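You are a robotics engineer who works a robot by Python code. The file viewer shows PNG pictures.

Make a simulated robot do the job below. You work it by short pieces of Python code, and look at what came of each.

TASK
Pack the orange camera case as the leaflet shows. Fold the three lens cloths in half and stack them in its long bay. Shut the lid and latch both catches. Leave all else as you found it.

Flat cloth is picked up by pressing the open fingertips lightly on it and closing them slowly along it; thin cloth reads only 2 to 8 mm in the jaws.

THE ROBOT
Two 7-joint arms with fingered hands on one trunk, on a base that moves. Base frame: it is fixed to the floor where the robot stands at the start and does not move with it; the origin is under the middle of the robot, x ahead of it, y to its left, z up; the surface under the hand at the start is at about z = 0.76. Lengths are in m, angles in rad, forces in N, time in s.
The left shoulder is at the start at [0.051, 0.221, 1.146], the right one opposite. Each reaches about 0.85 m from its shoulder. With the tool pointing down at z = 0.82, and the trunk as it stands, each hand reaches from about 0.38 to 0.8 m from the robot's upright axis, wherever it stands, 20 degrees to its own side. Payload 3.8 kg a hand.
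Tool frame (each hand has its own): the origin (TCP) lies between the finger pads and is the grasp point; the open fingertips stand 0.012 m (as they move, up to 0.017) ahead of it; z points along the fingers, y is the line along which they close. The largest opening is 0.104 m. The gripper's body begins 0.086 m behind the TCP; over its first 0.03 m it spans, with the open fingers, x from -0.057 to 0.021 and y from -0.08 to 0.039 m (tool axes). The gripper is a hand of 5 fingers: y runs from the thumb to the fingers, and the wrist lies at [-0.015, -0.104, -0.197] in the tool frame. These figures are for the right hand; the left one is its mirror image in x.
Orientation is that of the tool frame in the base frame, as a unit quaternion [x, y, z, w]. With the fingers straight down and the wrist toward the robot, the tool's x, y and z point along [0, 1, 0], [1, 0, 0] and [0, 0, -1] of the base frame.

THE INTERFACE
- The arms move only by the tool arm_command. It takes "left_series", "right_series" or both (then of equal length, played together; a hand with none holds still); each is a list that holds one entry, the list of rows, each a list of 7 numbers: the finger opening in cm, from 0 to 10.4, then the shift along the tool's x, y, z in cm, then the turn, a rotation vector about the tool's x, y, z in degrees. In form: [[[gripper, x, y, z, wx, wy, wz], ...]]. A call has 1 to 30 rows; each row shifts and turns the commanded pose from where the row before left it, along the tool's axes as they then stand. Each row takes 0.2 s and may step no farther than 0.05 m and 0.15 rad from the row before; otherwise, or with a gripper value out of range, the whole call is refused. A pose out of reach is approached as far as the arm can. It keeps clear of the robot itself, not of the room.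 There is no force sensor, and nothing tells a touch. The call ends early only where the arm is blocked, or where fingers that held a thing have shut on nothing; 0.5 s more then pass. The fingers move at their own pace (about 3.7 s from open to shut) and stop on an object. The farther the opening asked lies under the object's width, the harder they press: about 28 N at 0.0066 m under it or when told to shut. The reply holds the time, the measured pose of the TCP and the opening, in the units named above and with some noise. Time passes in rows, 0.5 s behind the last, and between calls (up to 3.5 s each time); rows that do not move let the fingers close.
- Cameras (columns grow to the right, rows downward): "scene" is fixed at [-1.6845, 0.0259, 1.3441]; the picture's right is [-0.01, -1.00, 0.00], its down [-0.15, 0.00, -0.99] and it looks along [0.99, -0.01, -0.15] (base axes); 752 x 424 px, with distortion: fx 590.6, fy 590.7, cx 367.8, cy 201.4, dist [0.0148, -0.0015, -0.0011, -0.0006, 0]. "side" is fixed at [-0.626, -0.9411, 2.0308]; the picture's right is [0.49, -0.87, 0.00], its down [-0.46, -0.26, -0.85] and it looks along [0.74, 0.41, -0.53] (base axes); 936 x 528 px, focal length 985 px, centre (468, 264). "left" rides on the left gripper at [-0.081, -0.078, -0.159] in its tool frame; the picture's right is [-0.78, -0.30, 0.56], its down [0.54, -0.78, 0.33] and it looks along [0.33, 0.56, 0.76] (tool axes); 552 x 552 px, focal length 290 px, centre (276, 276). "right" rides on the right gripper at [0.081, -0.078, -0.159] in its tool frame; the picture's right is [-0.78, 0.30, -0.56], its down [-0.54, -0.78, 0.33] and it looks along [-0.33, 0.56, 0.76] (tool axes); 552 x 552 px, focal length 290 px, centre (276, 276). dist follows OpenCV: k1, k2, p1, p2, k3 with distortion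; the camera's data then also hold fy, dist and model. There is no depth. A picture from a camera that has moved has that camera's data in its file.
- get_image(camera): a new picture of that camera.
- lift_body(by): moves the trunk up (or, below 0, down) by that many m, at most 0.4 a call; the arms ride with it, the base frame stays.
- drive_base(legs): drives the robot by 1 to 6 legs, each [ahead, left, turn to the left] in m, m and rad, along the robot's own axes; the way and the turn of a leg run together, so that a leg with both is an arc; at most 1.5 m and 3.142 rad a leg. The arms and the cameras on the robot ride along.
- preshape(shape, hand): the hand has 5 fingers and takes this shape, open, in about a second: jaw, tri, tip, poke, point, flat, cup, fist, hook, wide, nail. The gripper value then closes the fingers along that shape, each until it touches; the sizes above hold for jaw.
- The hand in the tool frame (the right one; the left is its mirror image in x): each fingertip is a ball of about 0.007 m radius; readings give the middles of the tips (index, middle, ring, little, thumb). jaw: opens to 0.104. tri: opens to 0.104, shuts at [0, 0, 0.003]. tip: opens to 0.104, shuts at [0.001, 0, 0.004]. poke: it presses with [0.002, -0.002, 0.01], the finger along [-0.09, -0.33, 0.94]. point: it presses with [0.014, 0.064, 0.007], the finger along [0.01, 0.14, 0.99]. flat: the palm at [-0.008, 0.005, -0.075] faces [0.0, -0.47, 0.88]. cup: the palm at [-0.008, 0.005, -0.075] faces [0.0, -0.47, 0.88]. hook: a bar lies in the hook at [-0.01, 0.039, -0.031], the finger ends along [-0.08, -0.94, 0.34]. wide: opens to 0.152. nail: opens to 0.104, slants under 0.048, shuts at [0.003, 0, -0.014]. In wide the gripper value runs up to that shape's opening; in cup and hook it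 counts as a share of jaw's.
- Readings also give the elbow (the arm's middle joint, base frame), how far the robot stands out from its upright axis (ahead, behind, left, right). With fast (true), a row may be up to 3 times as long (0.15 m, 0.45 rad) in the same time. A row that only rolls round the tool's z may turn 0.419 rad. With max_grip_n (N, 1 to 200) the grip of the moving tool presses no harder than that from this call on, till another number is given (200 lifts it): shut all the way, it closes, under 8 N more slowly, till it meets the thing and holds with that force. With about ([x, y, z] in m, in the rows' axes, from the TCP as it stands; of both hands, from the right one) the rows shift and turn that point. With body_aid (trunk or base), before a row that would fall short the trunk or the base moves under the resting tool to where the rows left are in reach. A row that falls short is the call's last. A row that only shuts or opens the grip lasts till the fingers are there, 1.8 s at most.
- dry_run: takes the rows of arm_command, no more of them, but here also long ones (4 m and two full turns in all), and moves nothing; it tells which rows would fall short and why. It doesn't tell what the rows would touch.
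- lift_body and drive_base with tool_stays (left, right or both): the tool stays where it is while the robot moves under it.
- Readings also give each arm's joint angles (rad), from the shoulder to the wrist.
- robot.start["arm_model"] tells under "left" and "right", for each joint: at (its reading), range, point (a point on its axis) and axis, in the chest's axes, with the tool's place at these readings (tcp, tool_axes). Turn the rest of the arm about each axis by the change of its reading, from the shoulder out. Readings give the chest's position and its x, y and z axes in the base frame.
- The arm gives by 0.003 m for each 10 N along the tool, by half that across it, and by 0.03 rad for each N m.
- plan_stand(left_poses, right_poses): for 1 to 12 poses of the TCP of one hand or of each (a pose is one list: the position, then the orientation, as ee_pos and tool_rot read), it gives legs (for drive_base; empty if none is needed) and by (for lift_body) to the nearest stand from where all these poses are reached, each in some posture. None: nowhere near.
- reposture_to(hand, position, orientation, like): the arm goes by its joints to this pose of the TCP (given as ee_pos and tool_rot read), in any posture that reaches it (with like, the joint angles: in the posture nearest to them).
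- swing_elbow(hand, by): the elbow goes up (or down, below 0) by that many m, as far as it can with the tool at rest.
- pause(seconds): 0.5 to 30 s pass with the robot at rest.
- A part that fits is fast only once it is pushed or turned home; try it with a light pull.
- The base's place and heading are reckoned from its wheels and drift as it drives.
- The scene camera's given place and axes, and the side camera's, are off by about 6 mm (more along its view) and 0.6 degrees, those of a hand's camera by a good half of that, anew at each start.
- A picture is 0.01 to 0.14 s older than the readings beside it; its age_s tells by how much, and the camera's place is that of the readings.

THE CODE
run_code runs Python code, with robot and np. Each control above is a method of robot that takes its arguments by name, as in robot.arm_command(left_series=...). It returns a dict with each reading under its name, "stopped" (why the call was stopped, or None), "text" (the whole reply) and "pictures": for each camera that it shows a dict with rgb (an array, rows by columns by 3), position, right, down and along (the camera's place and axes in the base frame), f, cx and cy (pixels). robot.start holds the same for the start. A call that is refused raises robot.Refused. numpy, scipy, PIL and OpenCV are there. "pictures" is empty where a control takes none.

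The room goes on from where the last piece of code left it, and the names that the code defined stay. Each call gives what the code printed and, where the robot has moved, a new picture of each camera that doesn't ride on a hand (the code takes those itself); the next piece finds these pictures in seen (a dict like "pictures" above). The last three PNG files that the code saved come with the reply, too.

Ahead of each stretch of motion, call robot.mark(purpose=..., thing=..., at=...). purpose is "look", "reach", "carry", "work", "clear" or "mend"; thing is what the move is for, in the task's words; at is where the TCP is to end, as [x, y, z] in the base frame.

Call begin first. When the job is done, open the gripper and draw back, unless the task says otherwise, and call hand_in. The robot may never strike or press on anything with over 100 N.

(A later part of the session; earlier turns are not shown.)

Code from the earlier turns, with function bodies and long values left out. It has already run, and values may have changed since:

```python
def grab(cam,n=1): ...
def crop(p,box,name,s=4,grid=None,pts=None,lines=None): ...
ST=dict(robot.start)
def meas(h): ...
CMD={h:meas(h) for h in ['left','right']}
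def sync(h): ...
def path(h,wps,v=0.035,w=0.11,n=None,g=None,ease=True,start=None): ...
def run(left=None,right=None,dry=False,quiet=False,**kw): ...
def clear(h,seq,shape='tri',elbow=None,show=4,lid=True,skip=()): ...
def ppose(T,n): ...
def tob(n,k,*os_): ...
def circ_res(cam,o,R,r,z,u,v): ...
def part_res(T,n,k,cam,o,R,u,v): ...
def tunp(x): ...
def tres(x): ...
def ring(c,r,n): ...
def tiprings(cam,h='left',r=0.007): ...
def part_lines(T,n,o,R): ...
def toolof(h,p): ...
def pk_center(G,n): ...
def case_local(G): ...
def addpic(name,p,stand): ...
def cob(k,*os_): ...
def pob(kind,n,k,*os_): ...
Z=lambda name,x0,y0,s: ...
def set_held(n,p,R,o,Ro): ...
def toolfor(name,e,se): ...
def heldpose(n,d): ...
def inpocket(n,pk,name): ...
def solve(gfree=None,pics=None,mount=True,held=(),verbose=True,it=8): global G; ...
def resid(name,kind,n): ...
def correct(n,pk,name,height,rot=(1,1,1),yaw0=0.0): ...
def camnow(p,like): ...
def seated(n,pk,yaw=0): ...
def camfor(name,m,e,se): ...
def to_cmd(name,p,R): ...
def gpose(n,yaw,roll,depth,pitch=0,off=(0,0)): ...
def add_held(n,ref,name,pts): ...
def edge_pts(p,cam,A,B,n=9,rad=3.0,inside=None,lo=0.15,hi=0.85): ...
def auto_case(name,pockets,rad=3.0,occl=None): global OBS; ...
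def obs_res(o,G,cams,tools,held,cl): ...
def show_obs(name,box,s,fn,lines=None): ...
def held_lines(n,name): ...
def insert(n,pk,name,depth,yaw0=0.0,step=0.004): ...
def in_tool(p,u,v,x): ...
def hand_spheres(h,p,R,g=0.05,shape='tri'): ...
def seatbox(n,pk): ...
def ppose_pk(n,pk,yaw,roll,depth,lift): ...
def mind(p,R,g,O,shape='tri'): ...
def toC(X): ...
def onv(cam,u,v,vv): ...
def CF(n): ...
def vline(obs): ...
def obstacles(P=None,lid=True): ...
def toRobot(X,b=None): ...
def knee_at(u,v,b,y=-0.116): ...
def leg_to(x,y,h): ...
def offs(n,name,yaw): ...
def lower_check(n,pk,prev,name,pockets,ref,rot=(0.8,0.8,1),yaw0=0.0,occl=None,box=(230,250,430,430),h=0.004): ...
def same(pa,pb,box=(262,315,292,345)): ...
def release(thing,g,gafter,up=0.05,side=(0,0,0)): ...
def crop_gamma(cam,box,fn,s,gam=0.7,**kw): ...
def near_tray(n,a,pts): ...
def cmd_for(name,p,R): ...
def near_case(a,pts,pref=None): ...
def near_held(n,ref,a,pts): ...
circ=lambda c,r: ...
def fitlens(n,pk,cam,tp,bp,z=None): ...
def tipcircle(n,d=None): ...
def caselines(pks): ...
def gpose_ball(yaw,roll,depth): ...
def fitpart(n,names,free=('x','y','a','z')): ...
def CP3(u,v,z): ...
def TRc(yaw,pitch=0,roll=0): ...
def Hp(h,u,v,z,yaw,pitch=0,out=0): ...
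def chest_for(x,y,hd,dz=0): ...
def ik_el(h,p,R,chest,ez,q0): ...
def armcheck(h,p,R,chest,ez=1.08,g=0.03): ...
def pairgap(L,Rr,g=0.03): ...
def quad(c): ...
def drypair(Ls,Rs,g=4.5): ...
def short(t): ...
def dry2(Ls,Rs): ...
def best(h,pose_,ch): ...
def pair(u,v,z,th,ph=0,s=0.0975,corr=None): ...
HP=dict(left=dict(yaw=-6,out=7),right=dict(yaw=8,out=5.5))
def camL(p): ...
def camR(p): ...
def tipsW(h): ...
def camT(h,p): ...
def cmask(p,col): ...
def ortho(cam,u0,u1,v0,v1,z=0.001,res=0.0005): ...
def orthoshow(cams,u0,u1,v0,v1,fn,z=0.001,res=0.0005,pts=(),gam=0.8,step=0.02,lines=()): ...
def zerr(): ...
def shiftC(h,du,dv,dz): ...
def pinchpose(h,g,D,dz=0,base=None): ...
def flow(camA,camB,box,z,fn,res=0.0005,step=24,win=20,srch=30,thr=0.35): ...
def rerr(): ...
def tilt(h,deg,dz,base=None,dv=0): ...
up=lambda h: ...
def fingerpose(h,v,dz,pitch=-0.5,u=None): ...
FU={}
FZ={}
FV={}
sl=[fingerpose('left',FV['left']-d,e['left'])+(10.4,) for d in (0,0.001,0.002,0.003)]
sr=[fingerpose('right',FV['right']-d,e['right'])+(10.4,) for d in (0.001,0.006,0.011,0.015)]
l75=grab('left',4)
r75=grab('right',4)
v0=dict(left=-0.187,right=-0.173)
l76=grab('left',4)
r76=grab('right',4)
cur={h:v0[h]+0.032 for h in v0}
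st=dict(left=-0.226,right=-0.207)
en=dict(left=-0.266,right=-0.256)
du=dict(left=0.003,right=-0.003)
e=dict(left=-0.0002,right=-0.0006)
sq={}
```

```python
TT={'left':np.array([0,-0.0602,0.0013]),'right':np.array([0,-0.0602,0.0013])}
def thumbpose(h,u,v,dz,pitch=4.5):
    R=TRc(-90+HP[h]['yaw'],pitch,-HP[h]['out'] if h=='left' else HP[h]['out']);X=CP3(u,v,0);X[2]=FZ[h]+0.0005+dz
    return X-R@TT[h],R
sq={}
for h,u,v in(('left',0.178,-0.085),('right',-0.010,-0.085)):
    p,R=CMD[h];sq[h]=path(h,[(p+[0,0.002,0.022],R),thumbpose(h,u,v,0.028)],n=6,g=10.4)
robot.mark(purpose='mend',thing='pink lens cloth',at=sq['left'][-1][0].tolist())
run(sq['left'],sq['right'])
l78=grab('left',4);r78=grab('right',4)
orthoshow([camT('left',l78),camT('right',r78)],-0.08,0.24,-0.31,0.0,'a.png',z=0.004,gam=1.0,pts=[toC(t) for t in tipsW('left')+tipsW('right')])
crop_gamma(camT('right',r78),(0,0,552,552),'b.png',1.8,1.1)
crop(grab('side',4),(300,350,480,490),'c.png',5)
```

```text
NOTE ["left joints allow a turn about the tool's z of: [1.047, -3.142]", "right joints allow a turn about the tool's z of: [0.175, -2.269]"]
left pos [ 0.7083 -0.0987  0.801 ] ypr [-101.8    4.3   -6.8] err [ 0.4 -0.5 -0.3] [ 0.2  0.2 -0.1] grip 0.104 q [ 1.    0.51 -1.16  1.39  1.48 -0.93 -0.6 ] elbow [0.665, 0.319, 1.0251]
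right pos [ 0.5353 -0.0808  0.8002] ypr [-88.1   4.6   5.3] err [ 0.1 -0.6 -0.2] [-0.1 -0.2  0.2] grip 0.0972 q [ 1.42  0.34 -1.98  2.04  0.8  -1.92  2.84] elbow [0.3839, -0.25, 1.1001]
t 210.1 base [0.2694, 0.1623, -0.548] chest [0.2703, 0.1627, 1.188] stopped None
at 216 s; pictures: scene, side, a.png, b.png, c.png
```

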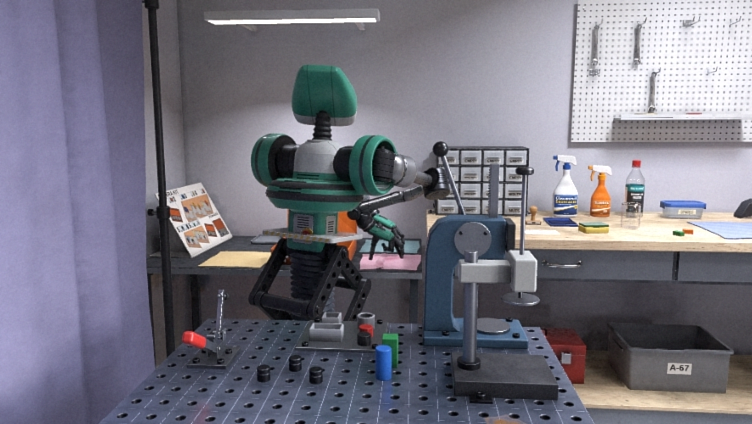

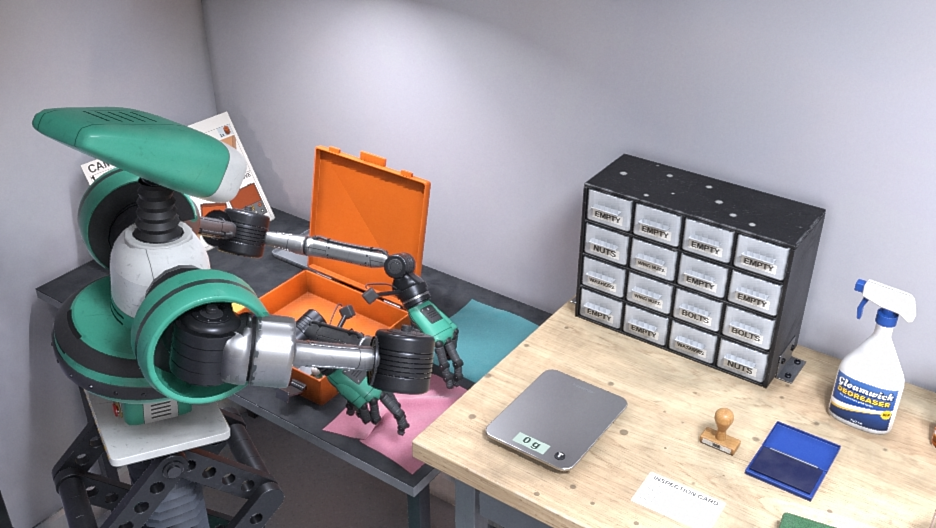

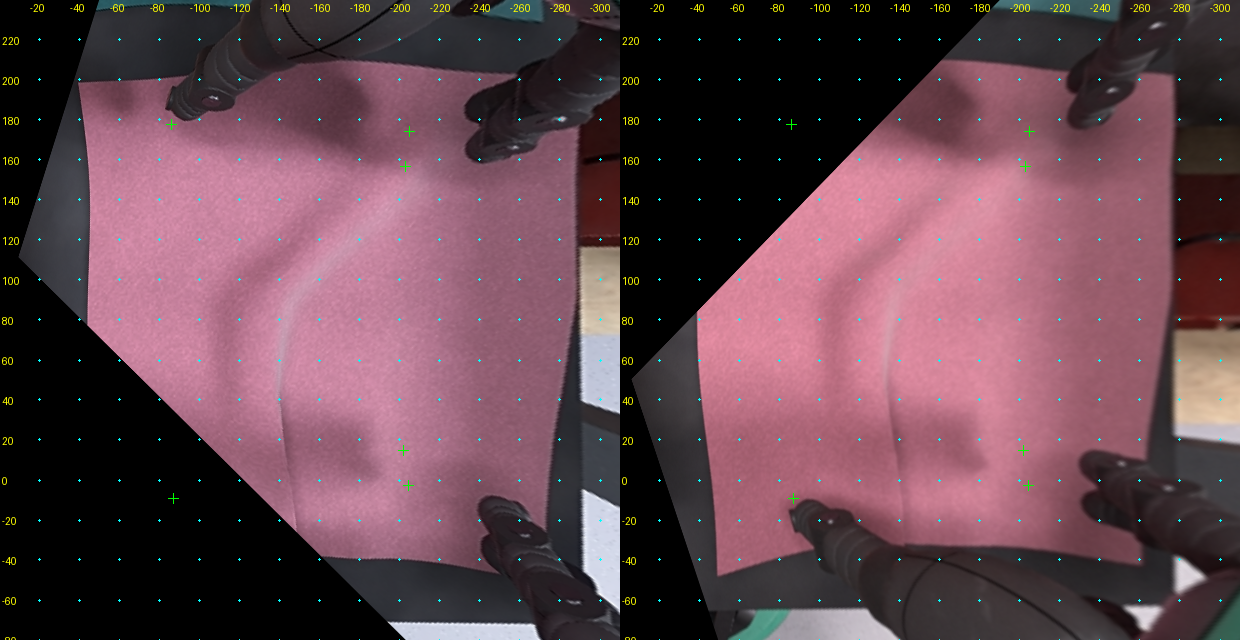

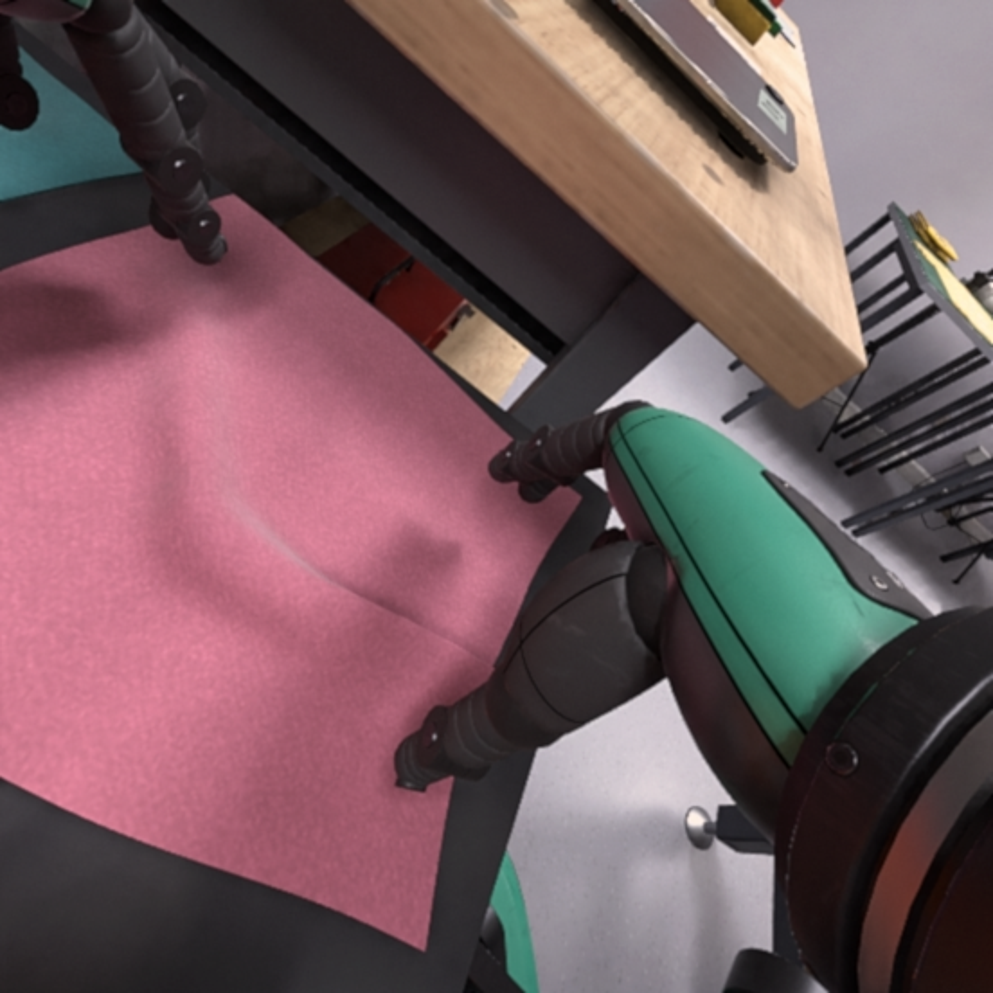

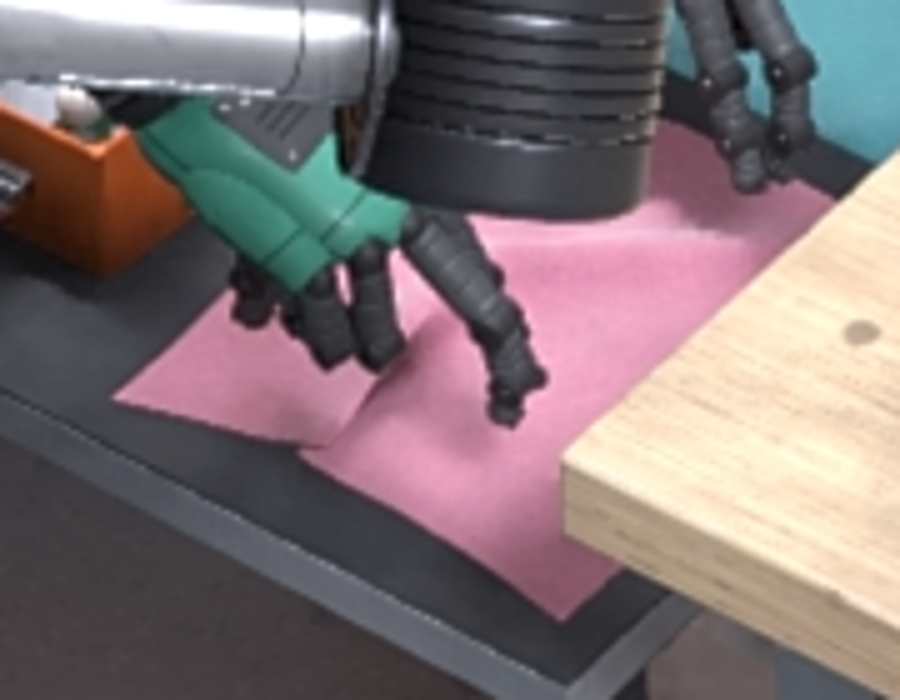

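```python
sq={}
for h,u,a,b,dU,ee in(('left',0.174,-0.068,-0.048,0.004,-0.0006),('right',-0.006,-0.073,-0.029,-0.004,-0.0008)):
    sq[h]=[thumbpose(h,uu,v,dz,5.5)+(10.4,) for uu,v,dz in [(u,a-0.004,0.012),(u,a,0.003),(u,a,ee)]]
    ts=(0.1,0.25,0.42,0.59,0.76,0.91,1.0) if h=='right' else (0,0,0.1,0.3,0.55,0.82,1.0)
    sq[h]+=[thumbpose(h,u+dU*t,a+(b-a)*t,ee,5.5)+(10.4,) for t in ts]
clear('left',sq['left'],show=2);clear('right',sq['right'],show=2);print(min(pairgap(a[:2],b[:2],0.1)[0] for a,b in zip(sq['left'],sq['right'])))
if run(sq['left'],sq['right'],dry=True):
    run(sq['left'][:3],sq['right'][:3],quiet=True);print(zerr(),rerr())
    z=zerr();adjz={h:float(np.clip((z[h]-0.7)/1000,-0.0012,0.002)) for h in z};print(adjz)
    run([(a+[0,0,adjz['left']],b,c) for a,b,c in sq['left'][3:]],[(a+[0,0,adjz['right']],b,c) for a,b,c in sq['right'][3:]]);print(zerr(),rerr())
    l79=grab('left',4);r79=grab('right',4)
    orthoshow([camT('left',l79),camT('right',r79)],-0.08,0.24,-0.30,0.01,'a.png',z=0.004,gam=1.0,pts=[toC(t) for t in tipsW('left')+tipsW('right')])
    crop_gamma(camT('right',r79),(0,0,552,552),'b.png',1.8,1.1)
    crop(grab('side',4),(300,350,480,490),'c.png',5)
```

```text
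clear: [('lid', np.float64(0.034), 'wrist', 9), ('wR', np.float64(0.036), 'thumb', 9)]
clear: [('wF', np.float64(0.02), 'thumb', 9), ('wR', np.float64(0.02), 'thumb', 9)]
0.001
DRY 10 rows: every row is in reach
NOTE ["left joints allow a turn about the tool's z of: [1.222, -3.316]", "right joints allow a turn about the tool's z of: [0.175, -2.443]"]
{'left': np.float64(-0.2), 'right': np.float64(0.5)} {'left': [0.24, -0.06, -0.28], 'right': [0.23, -0.21, 0.19]}
{'left': -0.0008999999999999999, 'right': -0.00019999999999999996}
NOTE ["left joints allow a turn about the tool's z of: [1.222, -3.491]", "right joints allow a turn about the tool's z of: [0.175, -2.618]"]
left pos [ 0.7117 -0.0615  0.7723] ypr [-101.7    5.2   -7. ] err [-0.1 -0.2 -0.5] [ 0.3  0.1 -0.3] grip 0.102 q [ 0.9   0.59 -1.13  1.43  1.52 -0.89 -0.7 ] elbow [0.6569, 0.3521, 1.0139]
right pos [ 0.5412 -0.0262  0.7744] ypr [-88.1   5.1   5.4] err [ 0.3 -1.9  2. ] [ 0.3 -0.1  0.2] grip 0.0949 q [ 1.31  0.15 -1.98  1.89  0.79 -1.97  2.9 ] elbow [0.4101, -0.202, 1.0689]
t 220.9 base [0.2694, 0.1623, -0.548] chest [0.2696, 0.1624, 1.1881] stopped None
{'left': np.float64(-0.5), 'right': np.float64(2.0)} {'left': [0.26, 0.06, -0.27], 'right': [0.34, -0.1, 0.2]}
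at 226 s; pictures: scene, side, a.png, b.png, c.png
```

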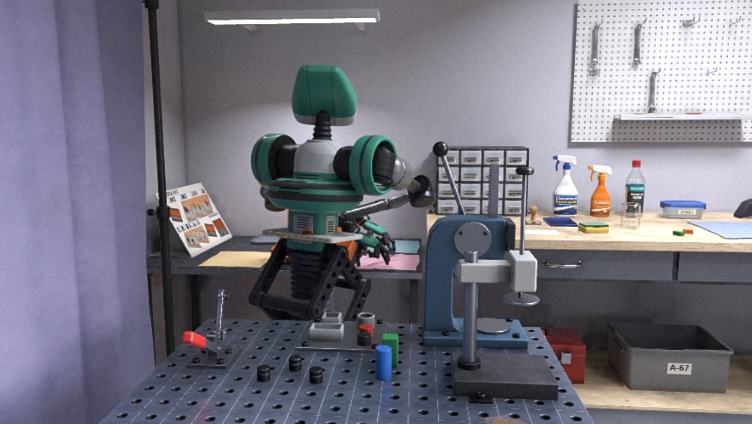

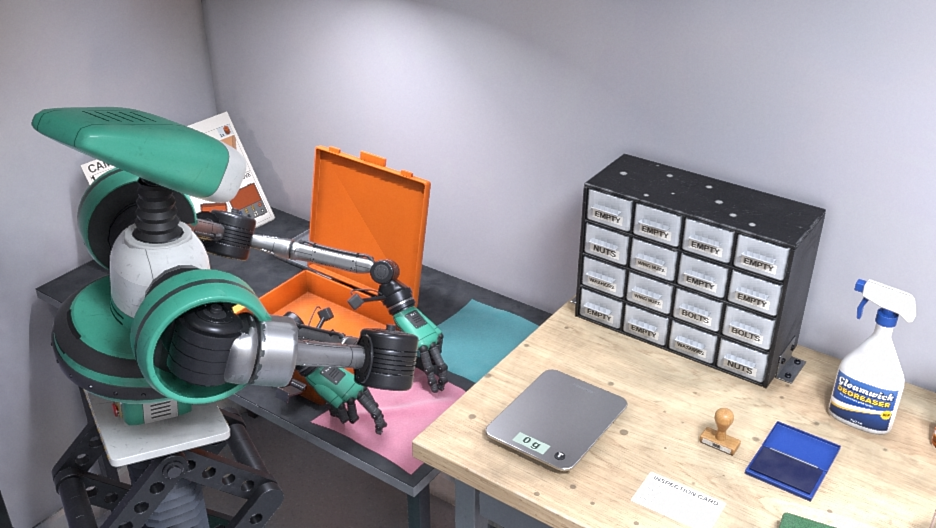

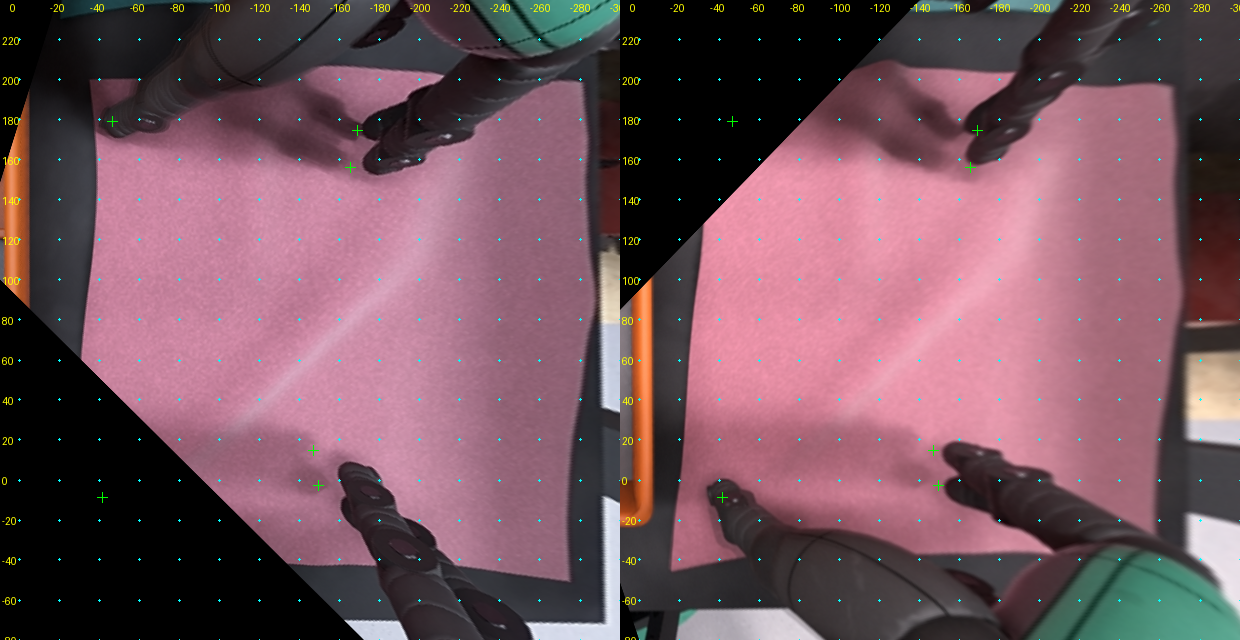

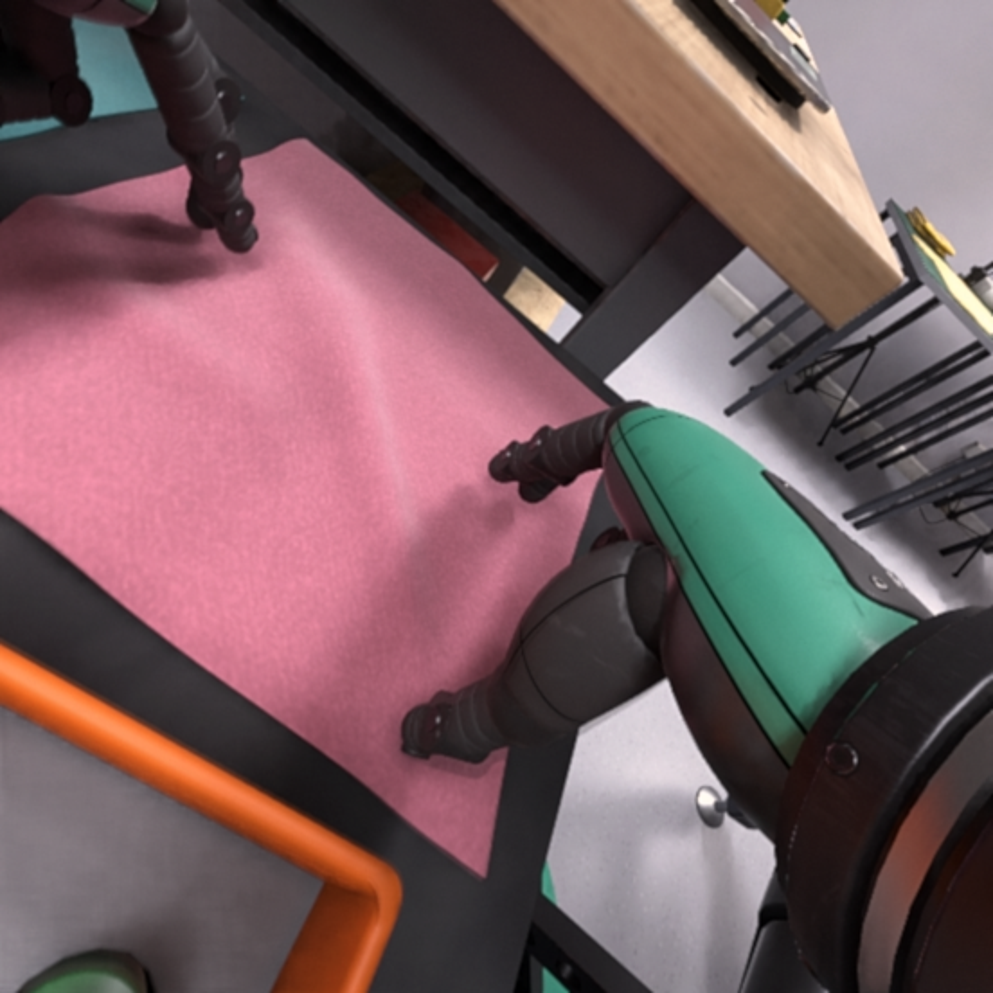

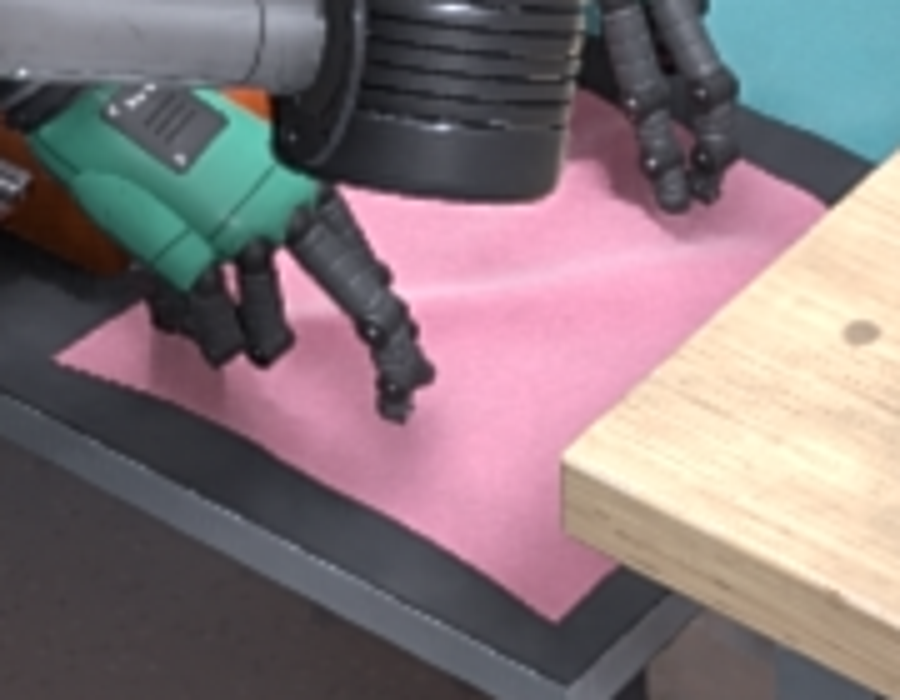

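```python
BAL=dict(left=2.8,right=1.9)
def widepose(h,u,vthumb,dz,pitch=None,th=-90):
    """wide-open hand with both pads level; thumb pad at (u,v); dz over first touch"""
    R=TRc(th+HP[h]['yaw'],BAL[h] if pitch is None else pitch,-HP[h]['out'] if h=='left' else HP[h]['out'])
    R0=TRc(th+HP[h]['yaw'],BAL[h],-HP[h]['out'] if h=='left' else HP[h]['out'])
    p=CP3(u,vthumb,0)-R0@TT[h];t=np.array([0.009 if h=='left' else -0.009,0.0588,0.0042]);p[2]=FZ[h]+0.0006-(R0@t)[2]+dz
    return p,R
tgt=dict(left=(0.184,-0.1255),right=(-0.016,-0.1095));sq={}
for h in('left','right'):
    p,R=CMD[h];u,v=tgt[h];a=widepose(h,u,v,0.008)
    sq[h]=[(p+[0,0,0.008],R,10.4),((p+a[0])/2+[0,0,0.016],a[1],10.4),widepose(h,u,v+0.003,0.012)+(10.4,),widepose(h,u,v,0.003)+(10.4,),widepose(h,u,v,-0.001)+(10.4,)]
print(min(pairgap(a[:2],b[:2],0.1)[0] for a,b in zip(sq['left'],sq['right'])))
robot.mark(purpose='work',thing='pink lens cloth',at=sq['left'][-1][0].tolist())
if run(sq['left'],sq['right'],dry=True):
    run(sq['left'],sq['right']);print(zerr(),rerr(),ST['left_fingertips'],ST['right_fingertips'])
    l80=grab('left',4);r80=grab('right',4)
    orthoshow([camT('left',l80),camT('right',r80)],-0.08,0.24,-0.30,0.01,'a.png',z=0.004,gam=1.0,pts=[toC(t) for t in tipsW('left')+tipsW('right')])
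```

```text
0.012
DRY 5 rows: every row is in reach
NOTE ["left joints allow a turn about the tool's z of: [0.524, -2.618]", "right joints allow a turn about the tool's z of: [0.349, -2.269]"]
left pos [ 0.7099 -0.1399  0.7698] ypr [-101.9    2.6   -7. ] err [ 0.2 -0.6  1.1] [0.2 0.  0. ] grip 0.104 q [ 1.02  0.31 -1.17  1.12  1.46 -0.93 -0.68] elbow [0.652, 0.2641, 1.0179]
right pos [ 0.5266 -0.1053  0.7692] ypr [-88.    1.8   5.5] err [-0.1 -1.2  0.6] [ 0.1 -0.   0.1] grip 0.101 q [ 1.4   0.44 -2.04  2.04  0.73 -1.8   2.81] elbow [0.362, -0.2681, 1.0962]
t 228.4 base [0.2694, 0.1624, -0.548] chest [0.2697, 0.1626, 1.187] stopped None
{'left': np.float64(1.1), 'right': np.float64(0.6)} {'left': [0.22, 0.0, 0.01], 'right': [0.07, -0.03, 0.14]} [[-0.0092, 0.0591, 0.0033], [0.0083, 0.059, 0.0043], [0.0244, -0.0068, -0.0544], [0.0358, -0.008, -0.062], [0.0004, -0.0602, 0.001]] [[0.0081, 0.0585, 0.0027], [-0.0097, 0.0583, 0.0041], [-0.0249, -0.007, -0.0549], [-0.0361, -0.0074, -0.0619], [0.001, -0.0598, 0.0008]]
at 228 s; pictures: scene, side, a.png
```

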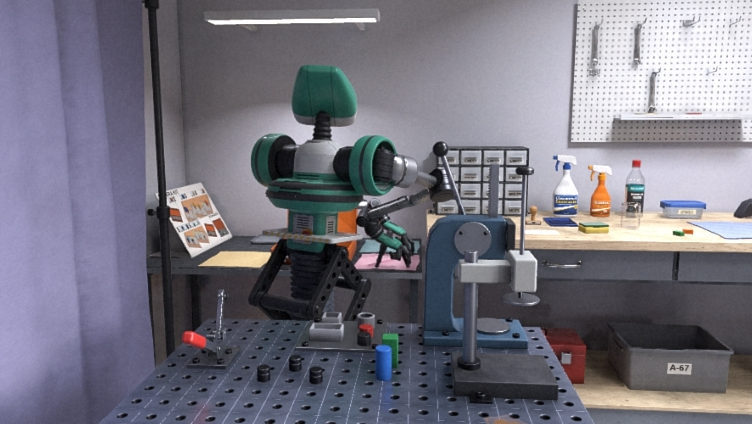

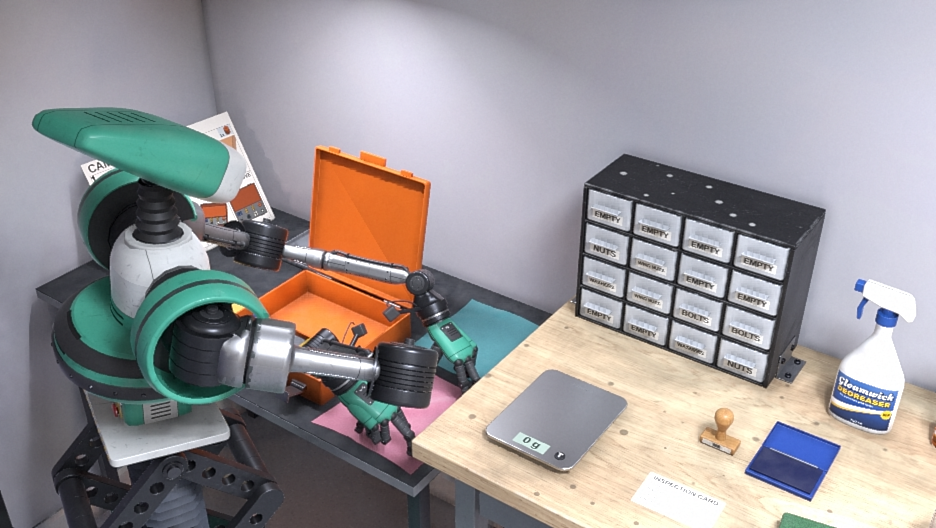

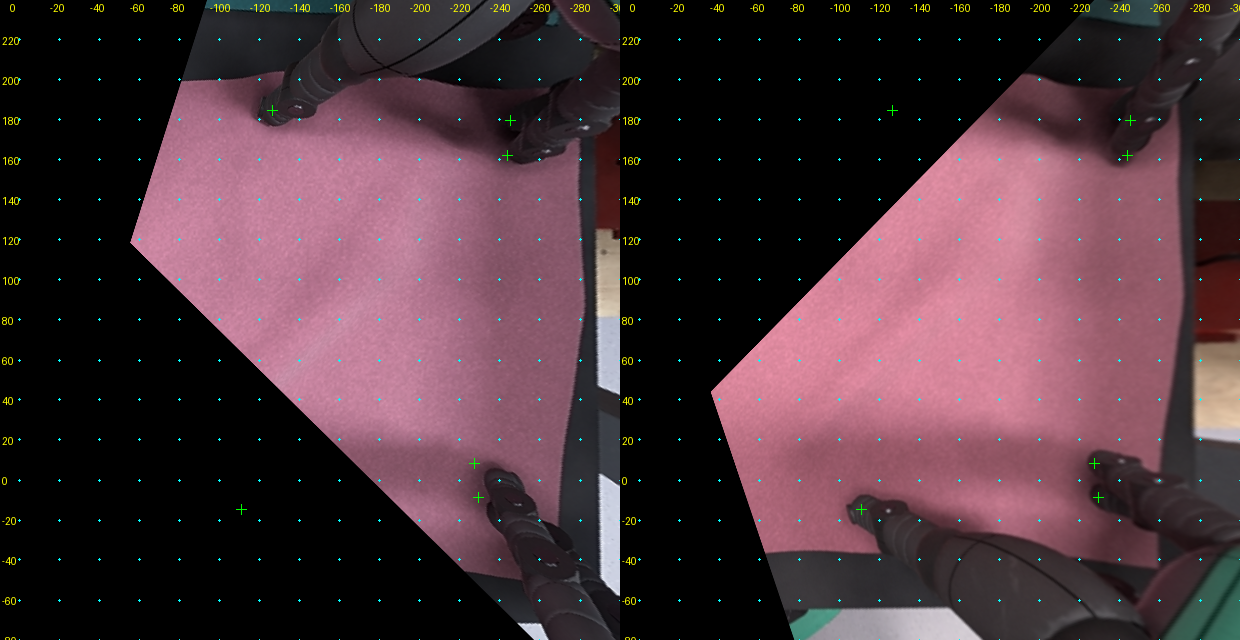

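```python
gs=[9.9,9.4,8.9,8.4,8.0];sq={}
for h,z0 in(('left',-0.0004),('right',-0.001)):
    u,v=tgt[h];sq[h]=[widepose(h,u,v,z0+0.0009*min(1,(10.4-g)/2),BAL[h]-0.6*min(1,(10.4-g)/2))+(g,) for g in gs]
run(sq['left'],sq['right']);print(zerr(),rerr(),ST['left_fingertips'],ST['right_fingertips'])
l81=grab('left',4);r81=grab('right',4)
orthoshow([camT('left',l81),camT('right',r81)],-0.08,0.24,-0.30,0.01,'a.png',z=0.004,gam=1.0,pts=[toC(t) for t in tipsW('left')+tipsW('right')])
crop_gamma(camT('right',r81),(0,0,552,552),'b.png',1.8,1.1)
crop(grab('side',4),(300,350,480,490),'c.png',5)
```

```text
NOTE ["left joints allow a turn about the tool's z of: [0.524, -2.618]", "right joints allow a turn about the tool's z of: [0.349, -2.269]", 'stopped in row 5 (left hand): the held thing left the tool; the commanded pose is now the measured one']
STOPPED stopped in row 5 (left hand): the held thing left the tool; the commanded pose is now the measured one
left pos [ 0.7105 -0.1393  0.7705] ypr [-101.8    2.2   -6.9] err [ 0.8 -0.   0.3] [-0.   0.1 -0.1] grip 0.0789 q [ 1.02  0.31 -1.17  1.12  1.45 -0.93 -0.67] elbow [0.6521, 0.263, 1.019]
right pos [ 0.5263 -0.1036  0.77  ] ypr [-87.9   1.3   5.6] err [-0.4  0.5  0.5] [ 0.1  0.1 -0. ] grip 0.0802 q [ 1.4   0.44 -2.04  2.05  0.73 -1.79  2.81] elbow [0.3599, -0.2692, 1.096]
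t 230.2 base [0.2695, 0.1625, -0.546] chest [0.2703, 0.1636, 1.187] stopped stopped in row 5 (left hand): the held thing left the tool; the commanded pose is now the measured one
{'left': np.float64(0.3), 'right': np.float64(0.5)} {'left': [-0.02, 0.09, -0.07], 'right': [0.05, 0.09, -0.01]} [[-0.0087, 0.0459, 0.0041], [0.0073, 0.0457, 0.0045], [0.0244, -0.0068, -0.0544], [0.0358, -0.008, -0.062], [-0.0002, -0.0501, 0.0027]] [[0.0089, 0.046, 0.0042], [-0.0075, 0.0464, 0.0039], [-0.0249, -0.007, -0.0549], [-0.0362, -0.0082, -0.0613], [-0.0009, -0.0522, 0.0022]]
at 230 s; pictures: scene, side, a.png, b.png, c.png
```

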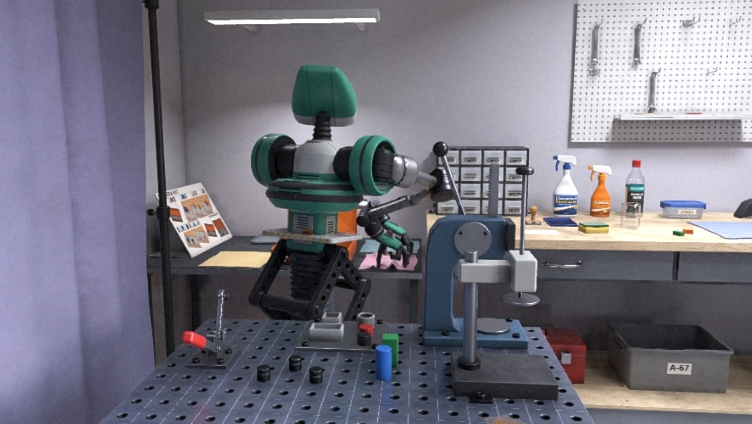

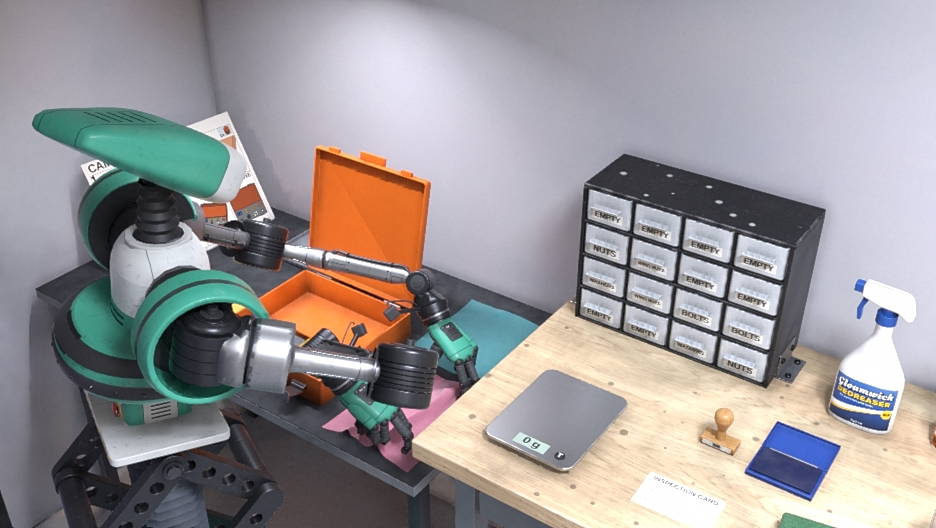

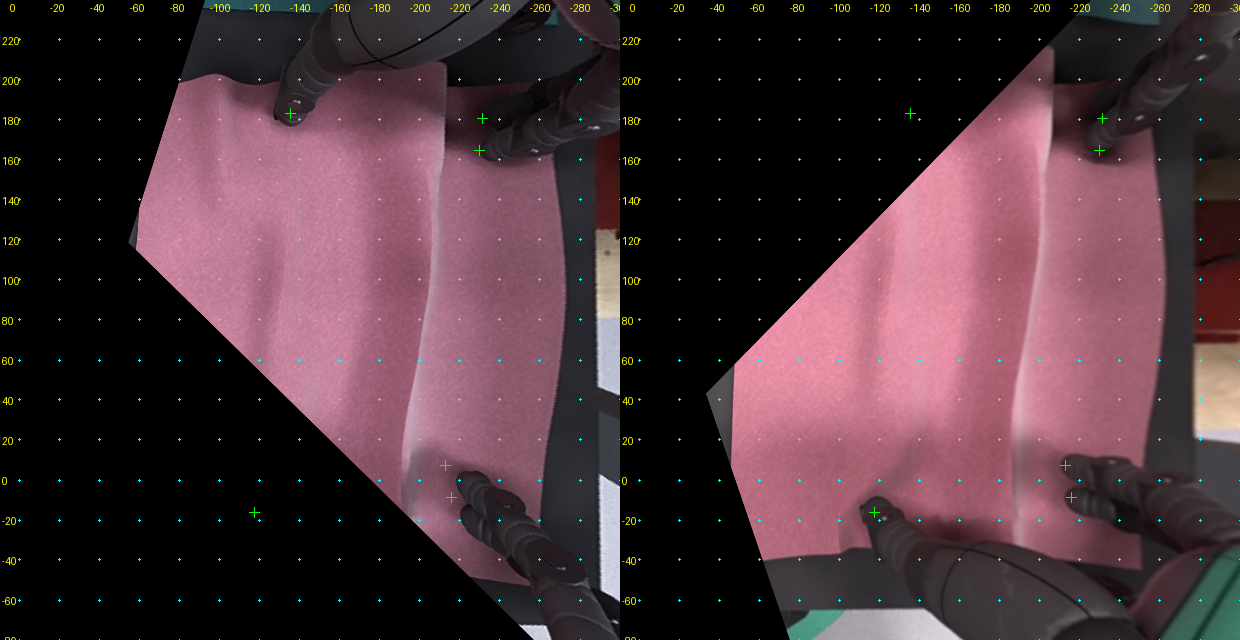

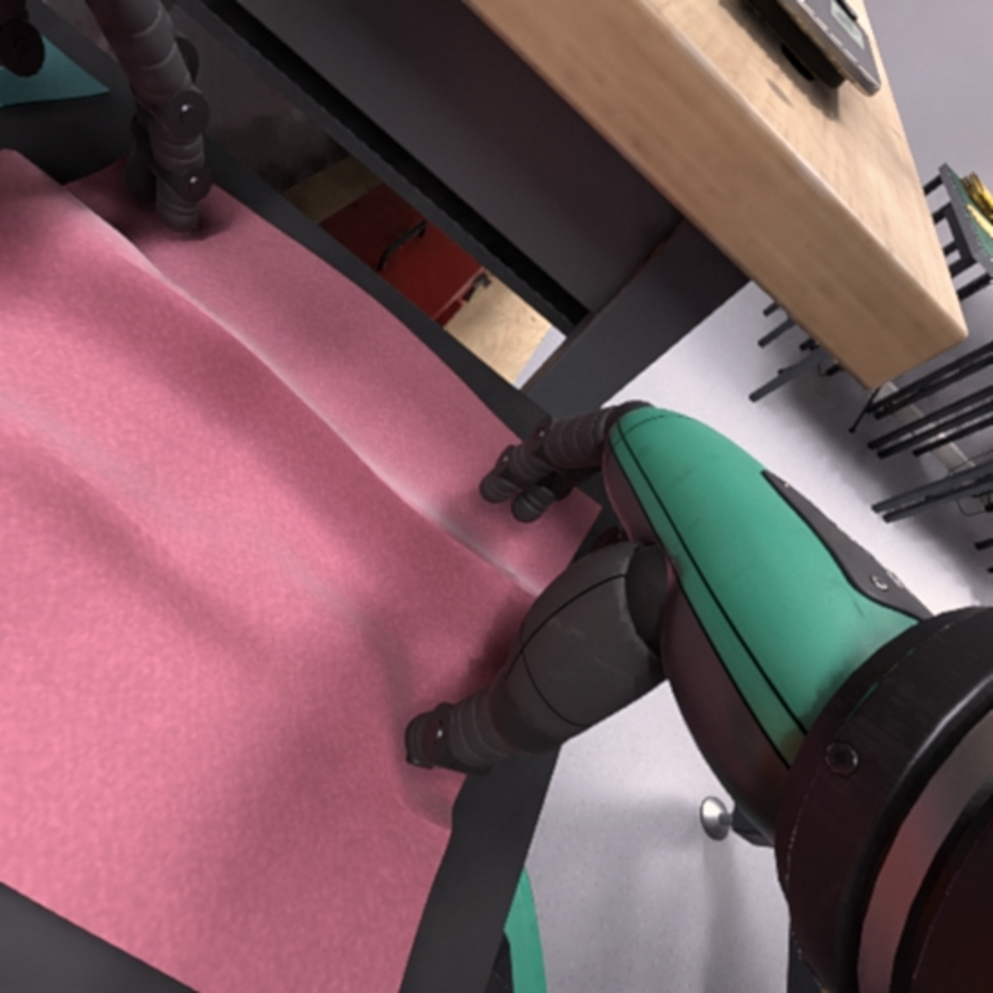

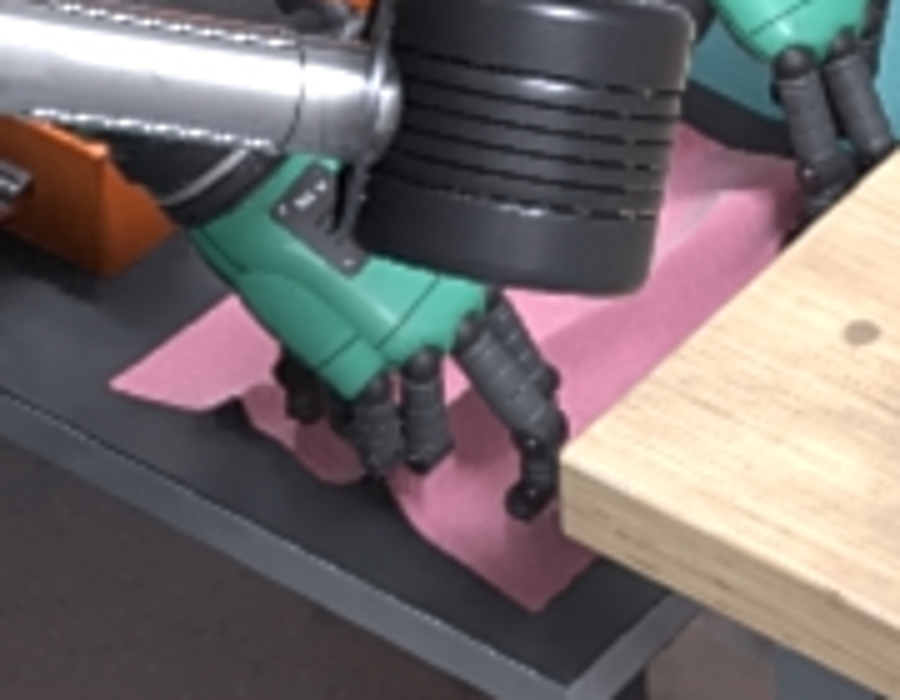

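```python
sync('left');sync('right')
robot.mark(purpose='mend',thing='pink lens cloth',at=Hp('left',0.177,-0.1685,0.012,-96)[0].tolist())
NP=dict(left=1.8,right=1.0)
def narrow(h,u,v,z,pitch=None,th=-90):
    R=TRc(th+HP[h]['yaw'],NP[h] if pitch is None else pitch,-HP[h]['out'] if h=='left' else HP[h]['out'])
    p=CP3(u,v,0)-R@np.array([0,0,0.0035]);p[2]=z;return p,R
NC=dict(left=(0.175,-0.1685),right=(-0.009,-0.1465));ZC=dict(left=0.7722,right=0.7712);sq={}
for h in('left','right'):
    p,R=CMD[h];u,v=NC[h]
    sq[h]=[(p+[0,0,0.010],R,8.0),(p+[0,0,0.028],R,3.3)]+[(p+[0,0,0.03]+(narrow(h,u,v+0.002,p[2]+0.03)[0]-p-[0,0,0.03])*t,narrow(h,u,v,0)[1],3.3) for t in np.linspace(0.15,1,7)]
run(sq['left'],sq['right'],max_grip_n=6)
print(ST['left_fingertips'],ST['right_fingertips'],zerr(),rerr())
l82=grab('left',4);r82=grab('right',4)
orthoshow([camT('left',l82),camT('right',r82)],-0.08,0.24,-0.30,0.01,'a.png',z=0.004,gam=1.0,pts=[toC(t) for t in tipsW('left')+tipsW('right')])
crop_gamma(camT('right',r82),(0,0,552,552),'b.png',1.8,1.1)
crop(grab('side',4),(300,350,480,490),'c.png',5)
```

```text
NOTE ["left joints allow a turn about the tool's z of: [0.873, -2.793]", "right joints allow a turn about the tool's z of: [0.349, -2.269]"]
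left pos [ 0.7095 -0.121   0.8004] ypr [-102.     1.7   -7. ] err [ 0.3 -0.7 -0.1] [0.2 0.  0.1] grip 0.0799 q [ 1.03  0.4  -1.15  1.28  1.44 -0.98 -0.58] elbow [0.6628, 0.2881, 1.026]
right pos [ 0.5274 -0.0808  0.7998] ypr [-87.9   1.3   5.7] err [-0.3 -1.3 -0.2] [-0.3  0.2 -0. ] grip 0.0789 q [ 1.42  0.4  -1.97  2.09  0.8  -1.88  2.83] elbow [0.3719, -0.2609, 1.101]
t 232.7 base [0.2694, 0.1623, -0.548] chest [0.2705, 0.1627, 1.1871] stopped None
[[-0.0087, 0.0459, 0.0041], [0.0095, 0.0471, 0.0037], [0.0244, -0.0068, -0.0544], [0.0358, -0.008, -0.062], [-0.0002, -0.0479, 0.0021]] [[0.0089, 0.046, 0.0042], [-0.0097, 0.0468, 0.0042], [-0.0249, -0.007, -0.0549], [-0.0362, -0.0082, -0.0613], [0.0001, -0.0479, 0.003]] {'left': np.float64(-0.1), 'right': np.float64(-0.2)} {'left': [0.15, 0.02, 0.07], 'right': [-0.25, 0.21, -0.03]}
at 238 s; pictures: scene, side, a.png, b.png, c.png
```

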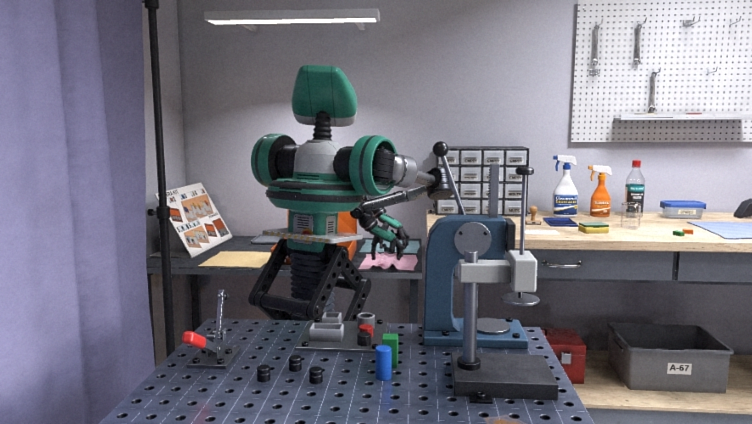

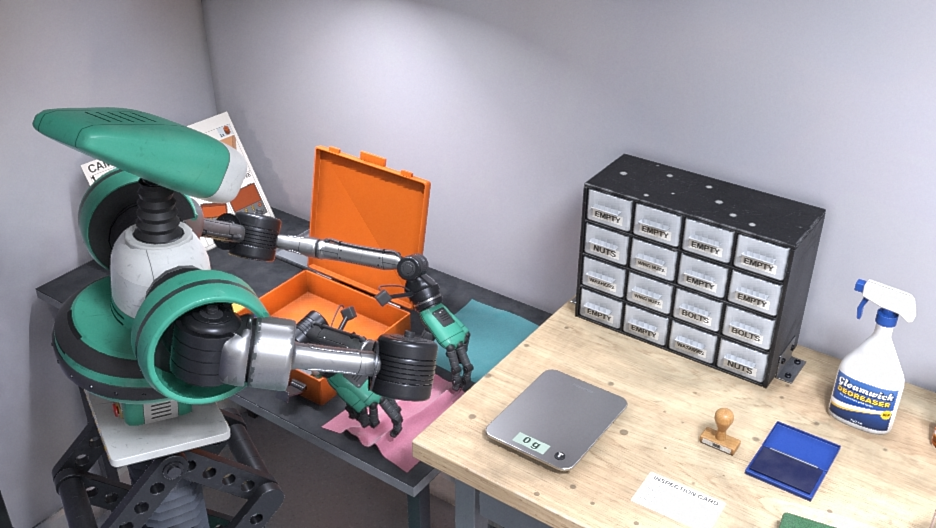

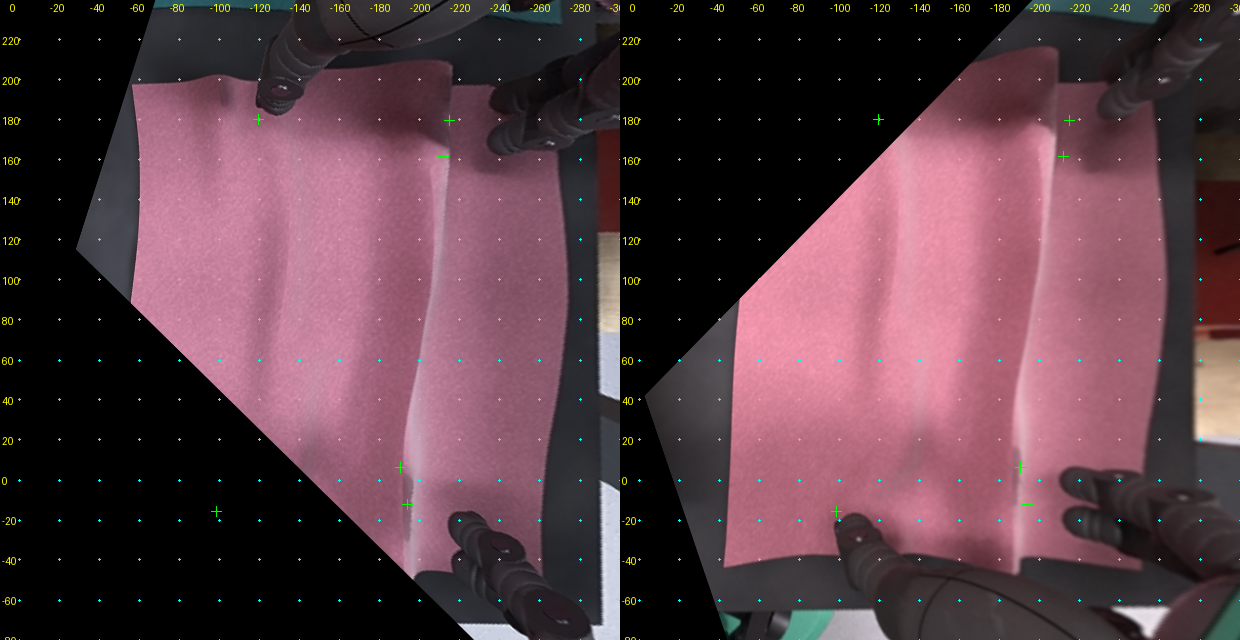

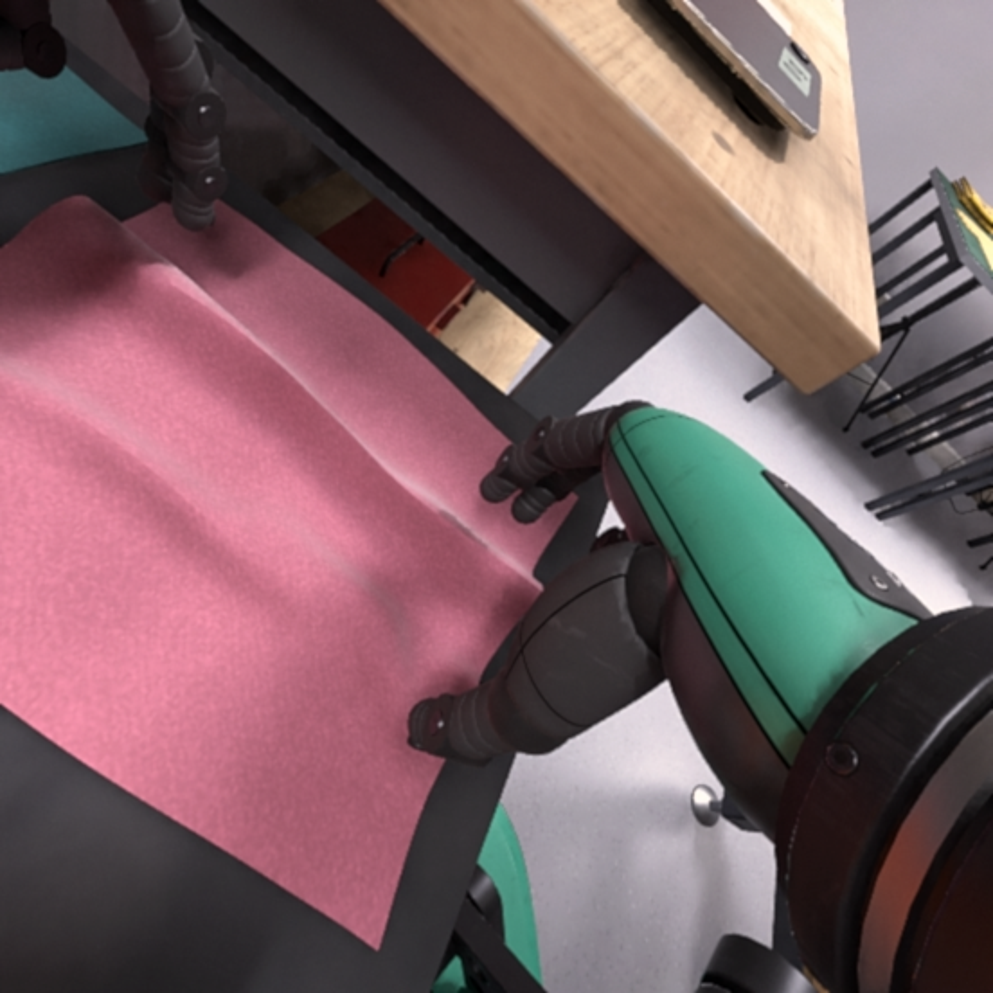

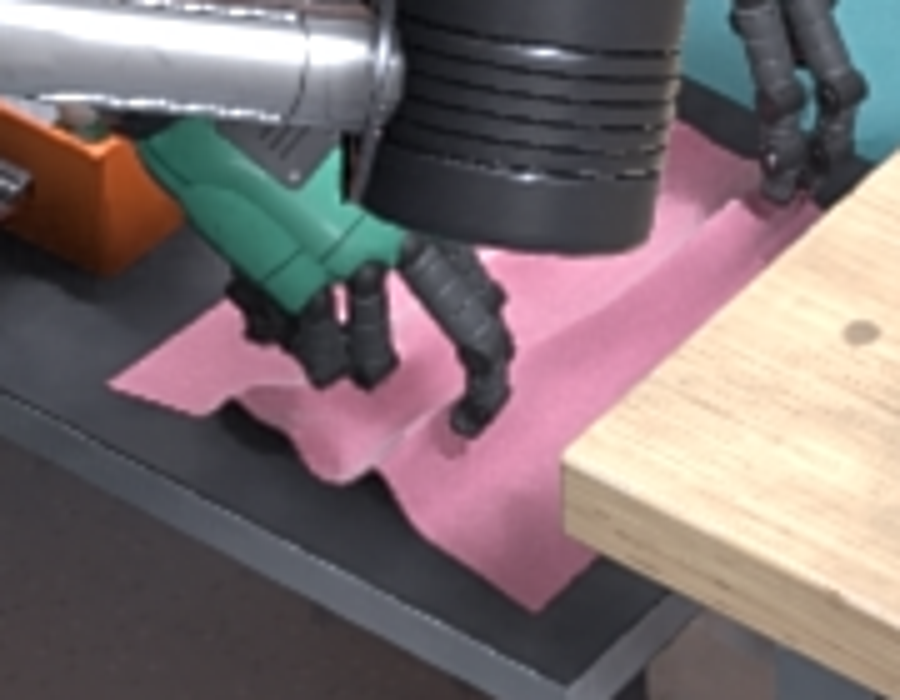

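```python
import inspect
l83=grab('left',83); r83=grab('right',83); S83=grab('side',83)
print(type(l83), l83.keys() if isinstance(l83,dict) else None)
r=robot.get_image(camera='left'); print(r['text'][:1500])
from PIL import Image
a=np.hstack([l83['rgb'],r83['rgb']]) if isinstance(l83,dict) else None
Image.fromarray(a).resize((a.shape[1]*3//2,a.shape[0]*3//2),Image.LANCZOS).save('both.png')
```

```text
<class 'dict'> dict_keys(['position', 'right', 'down', 'along', 'f', 'cx', 'cy', 'age_s', 'rgb'])
taken
at 336 s; pictures: both.png
```

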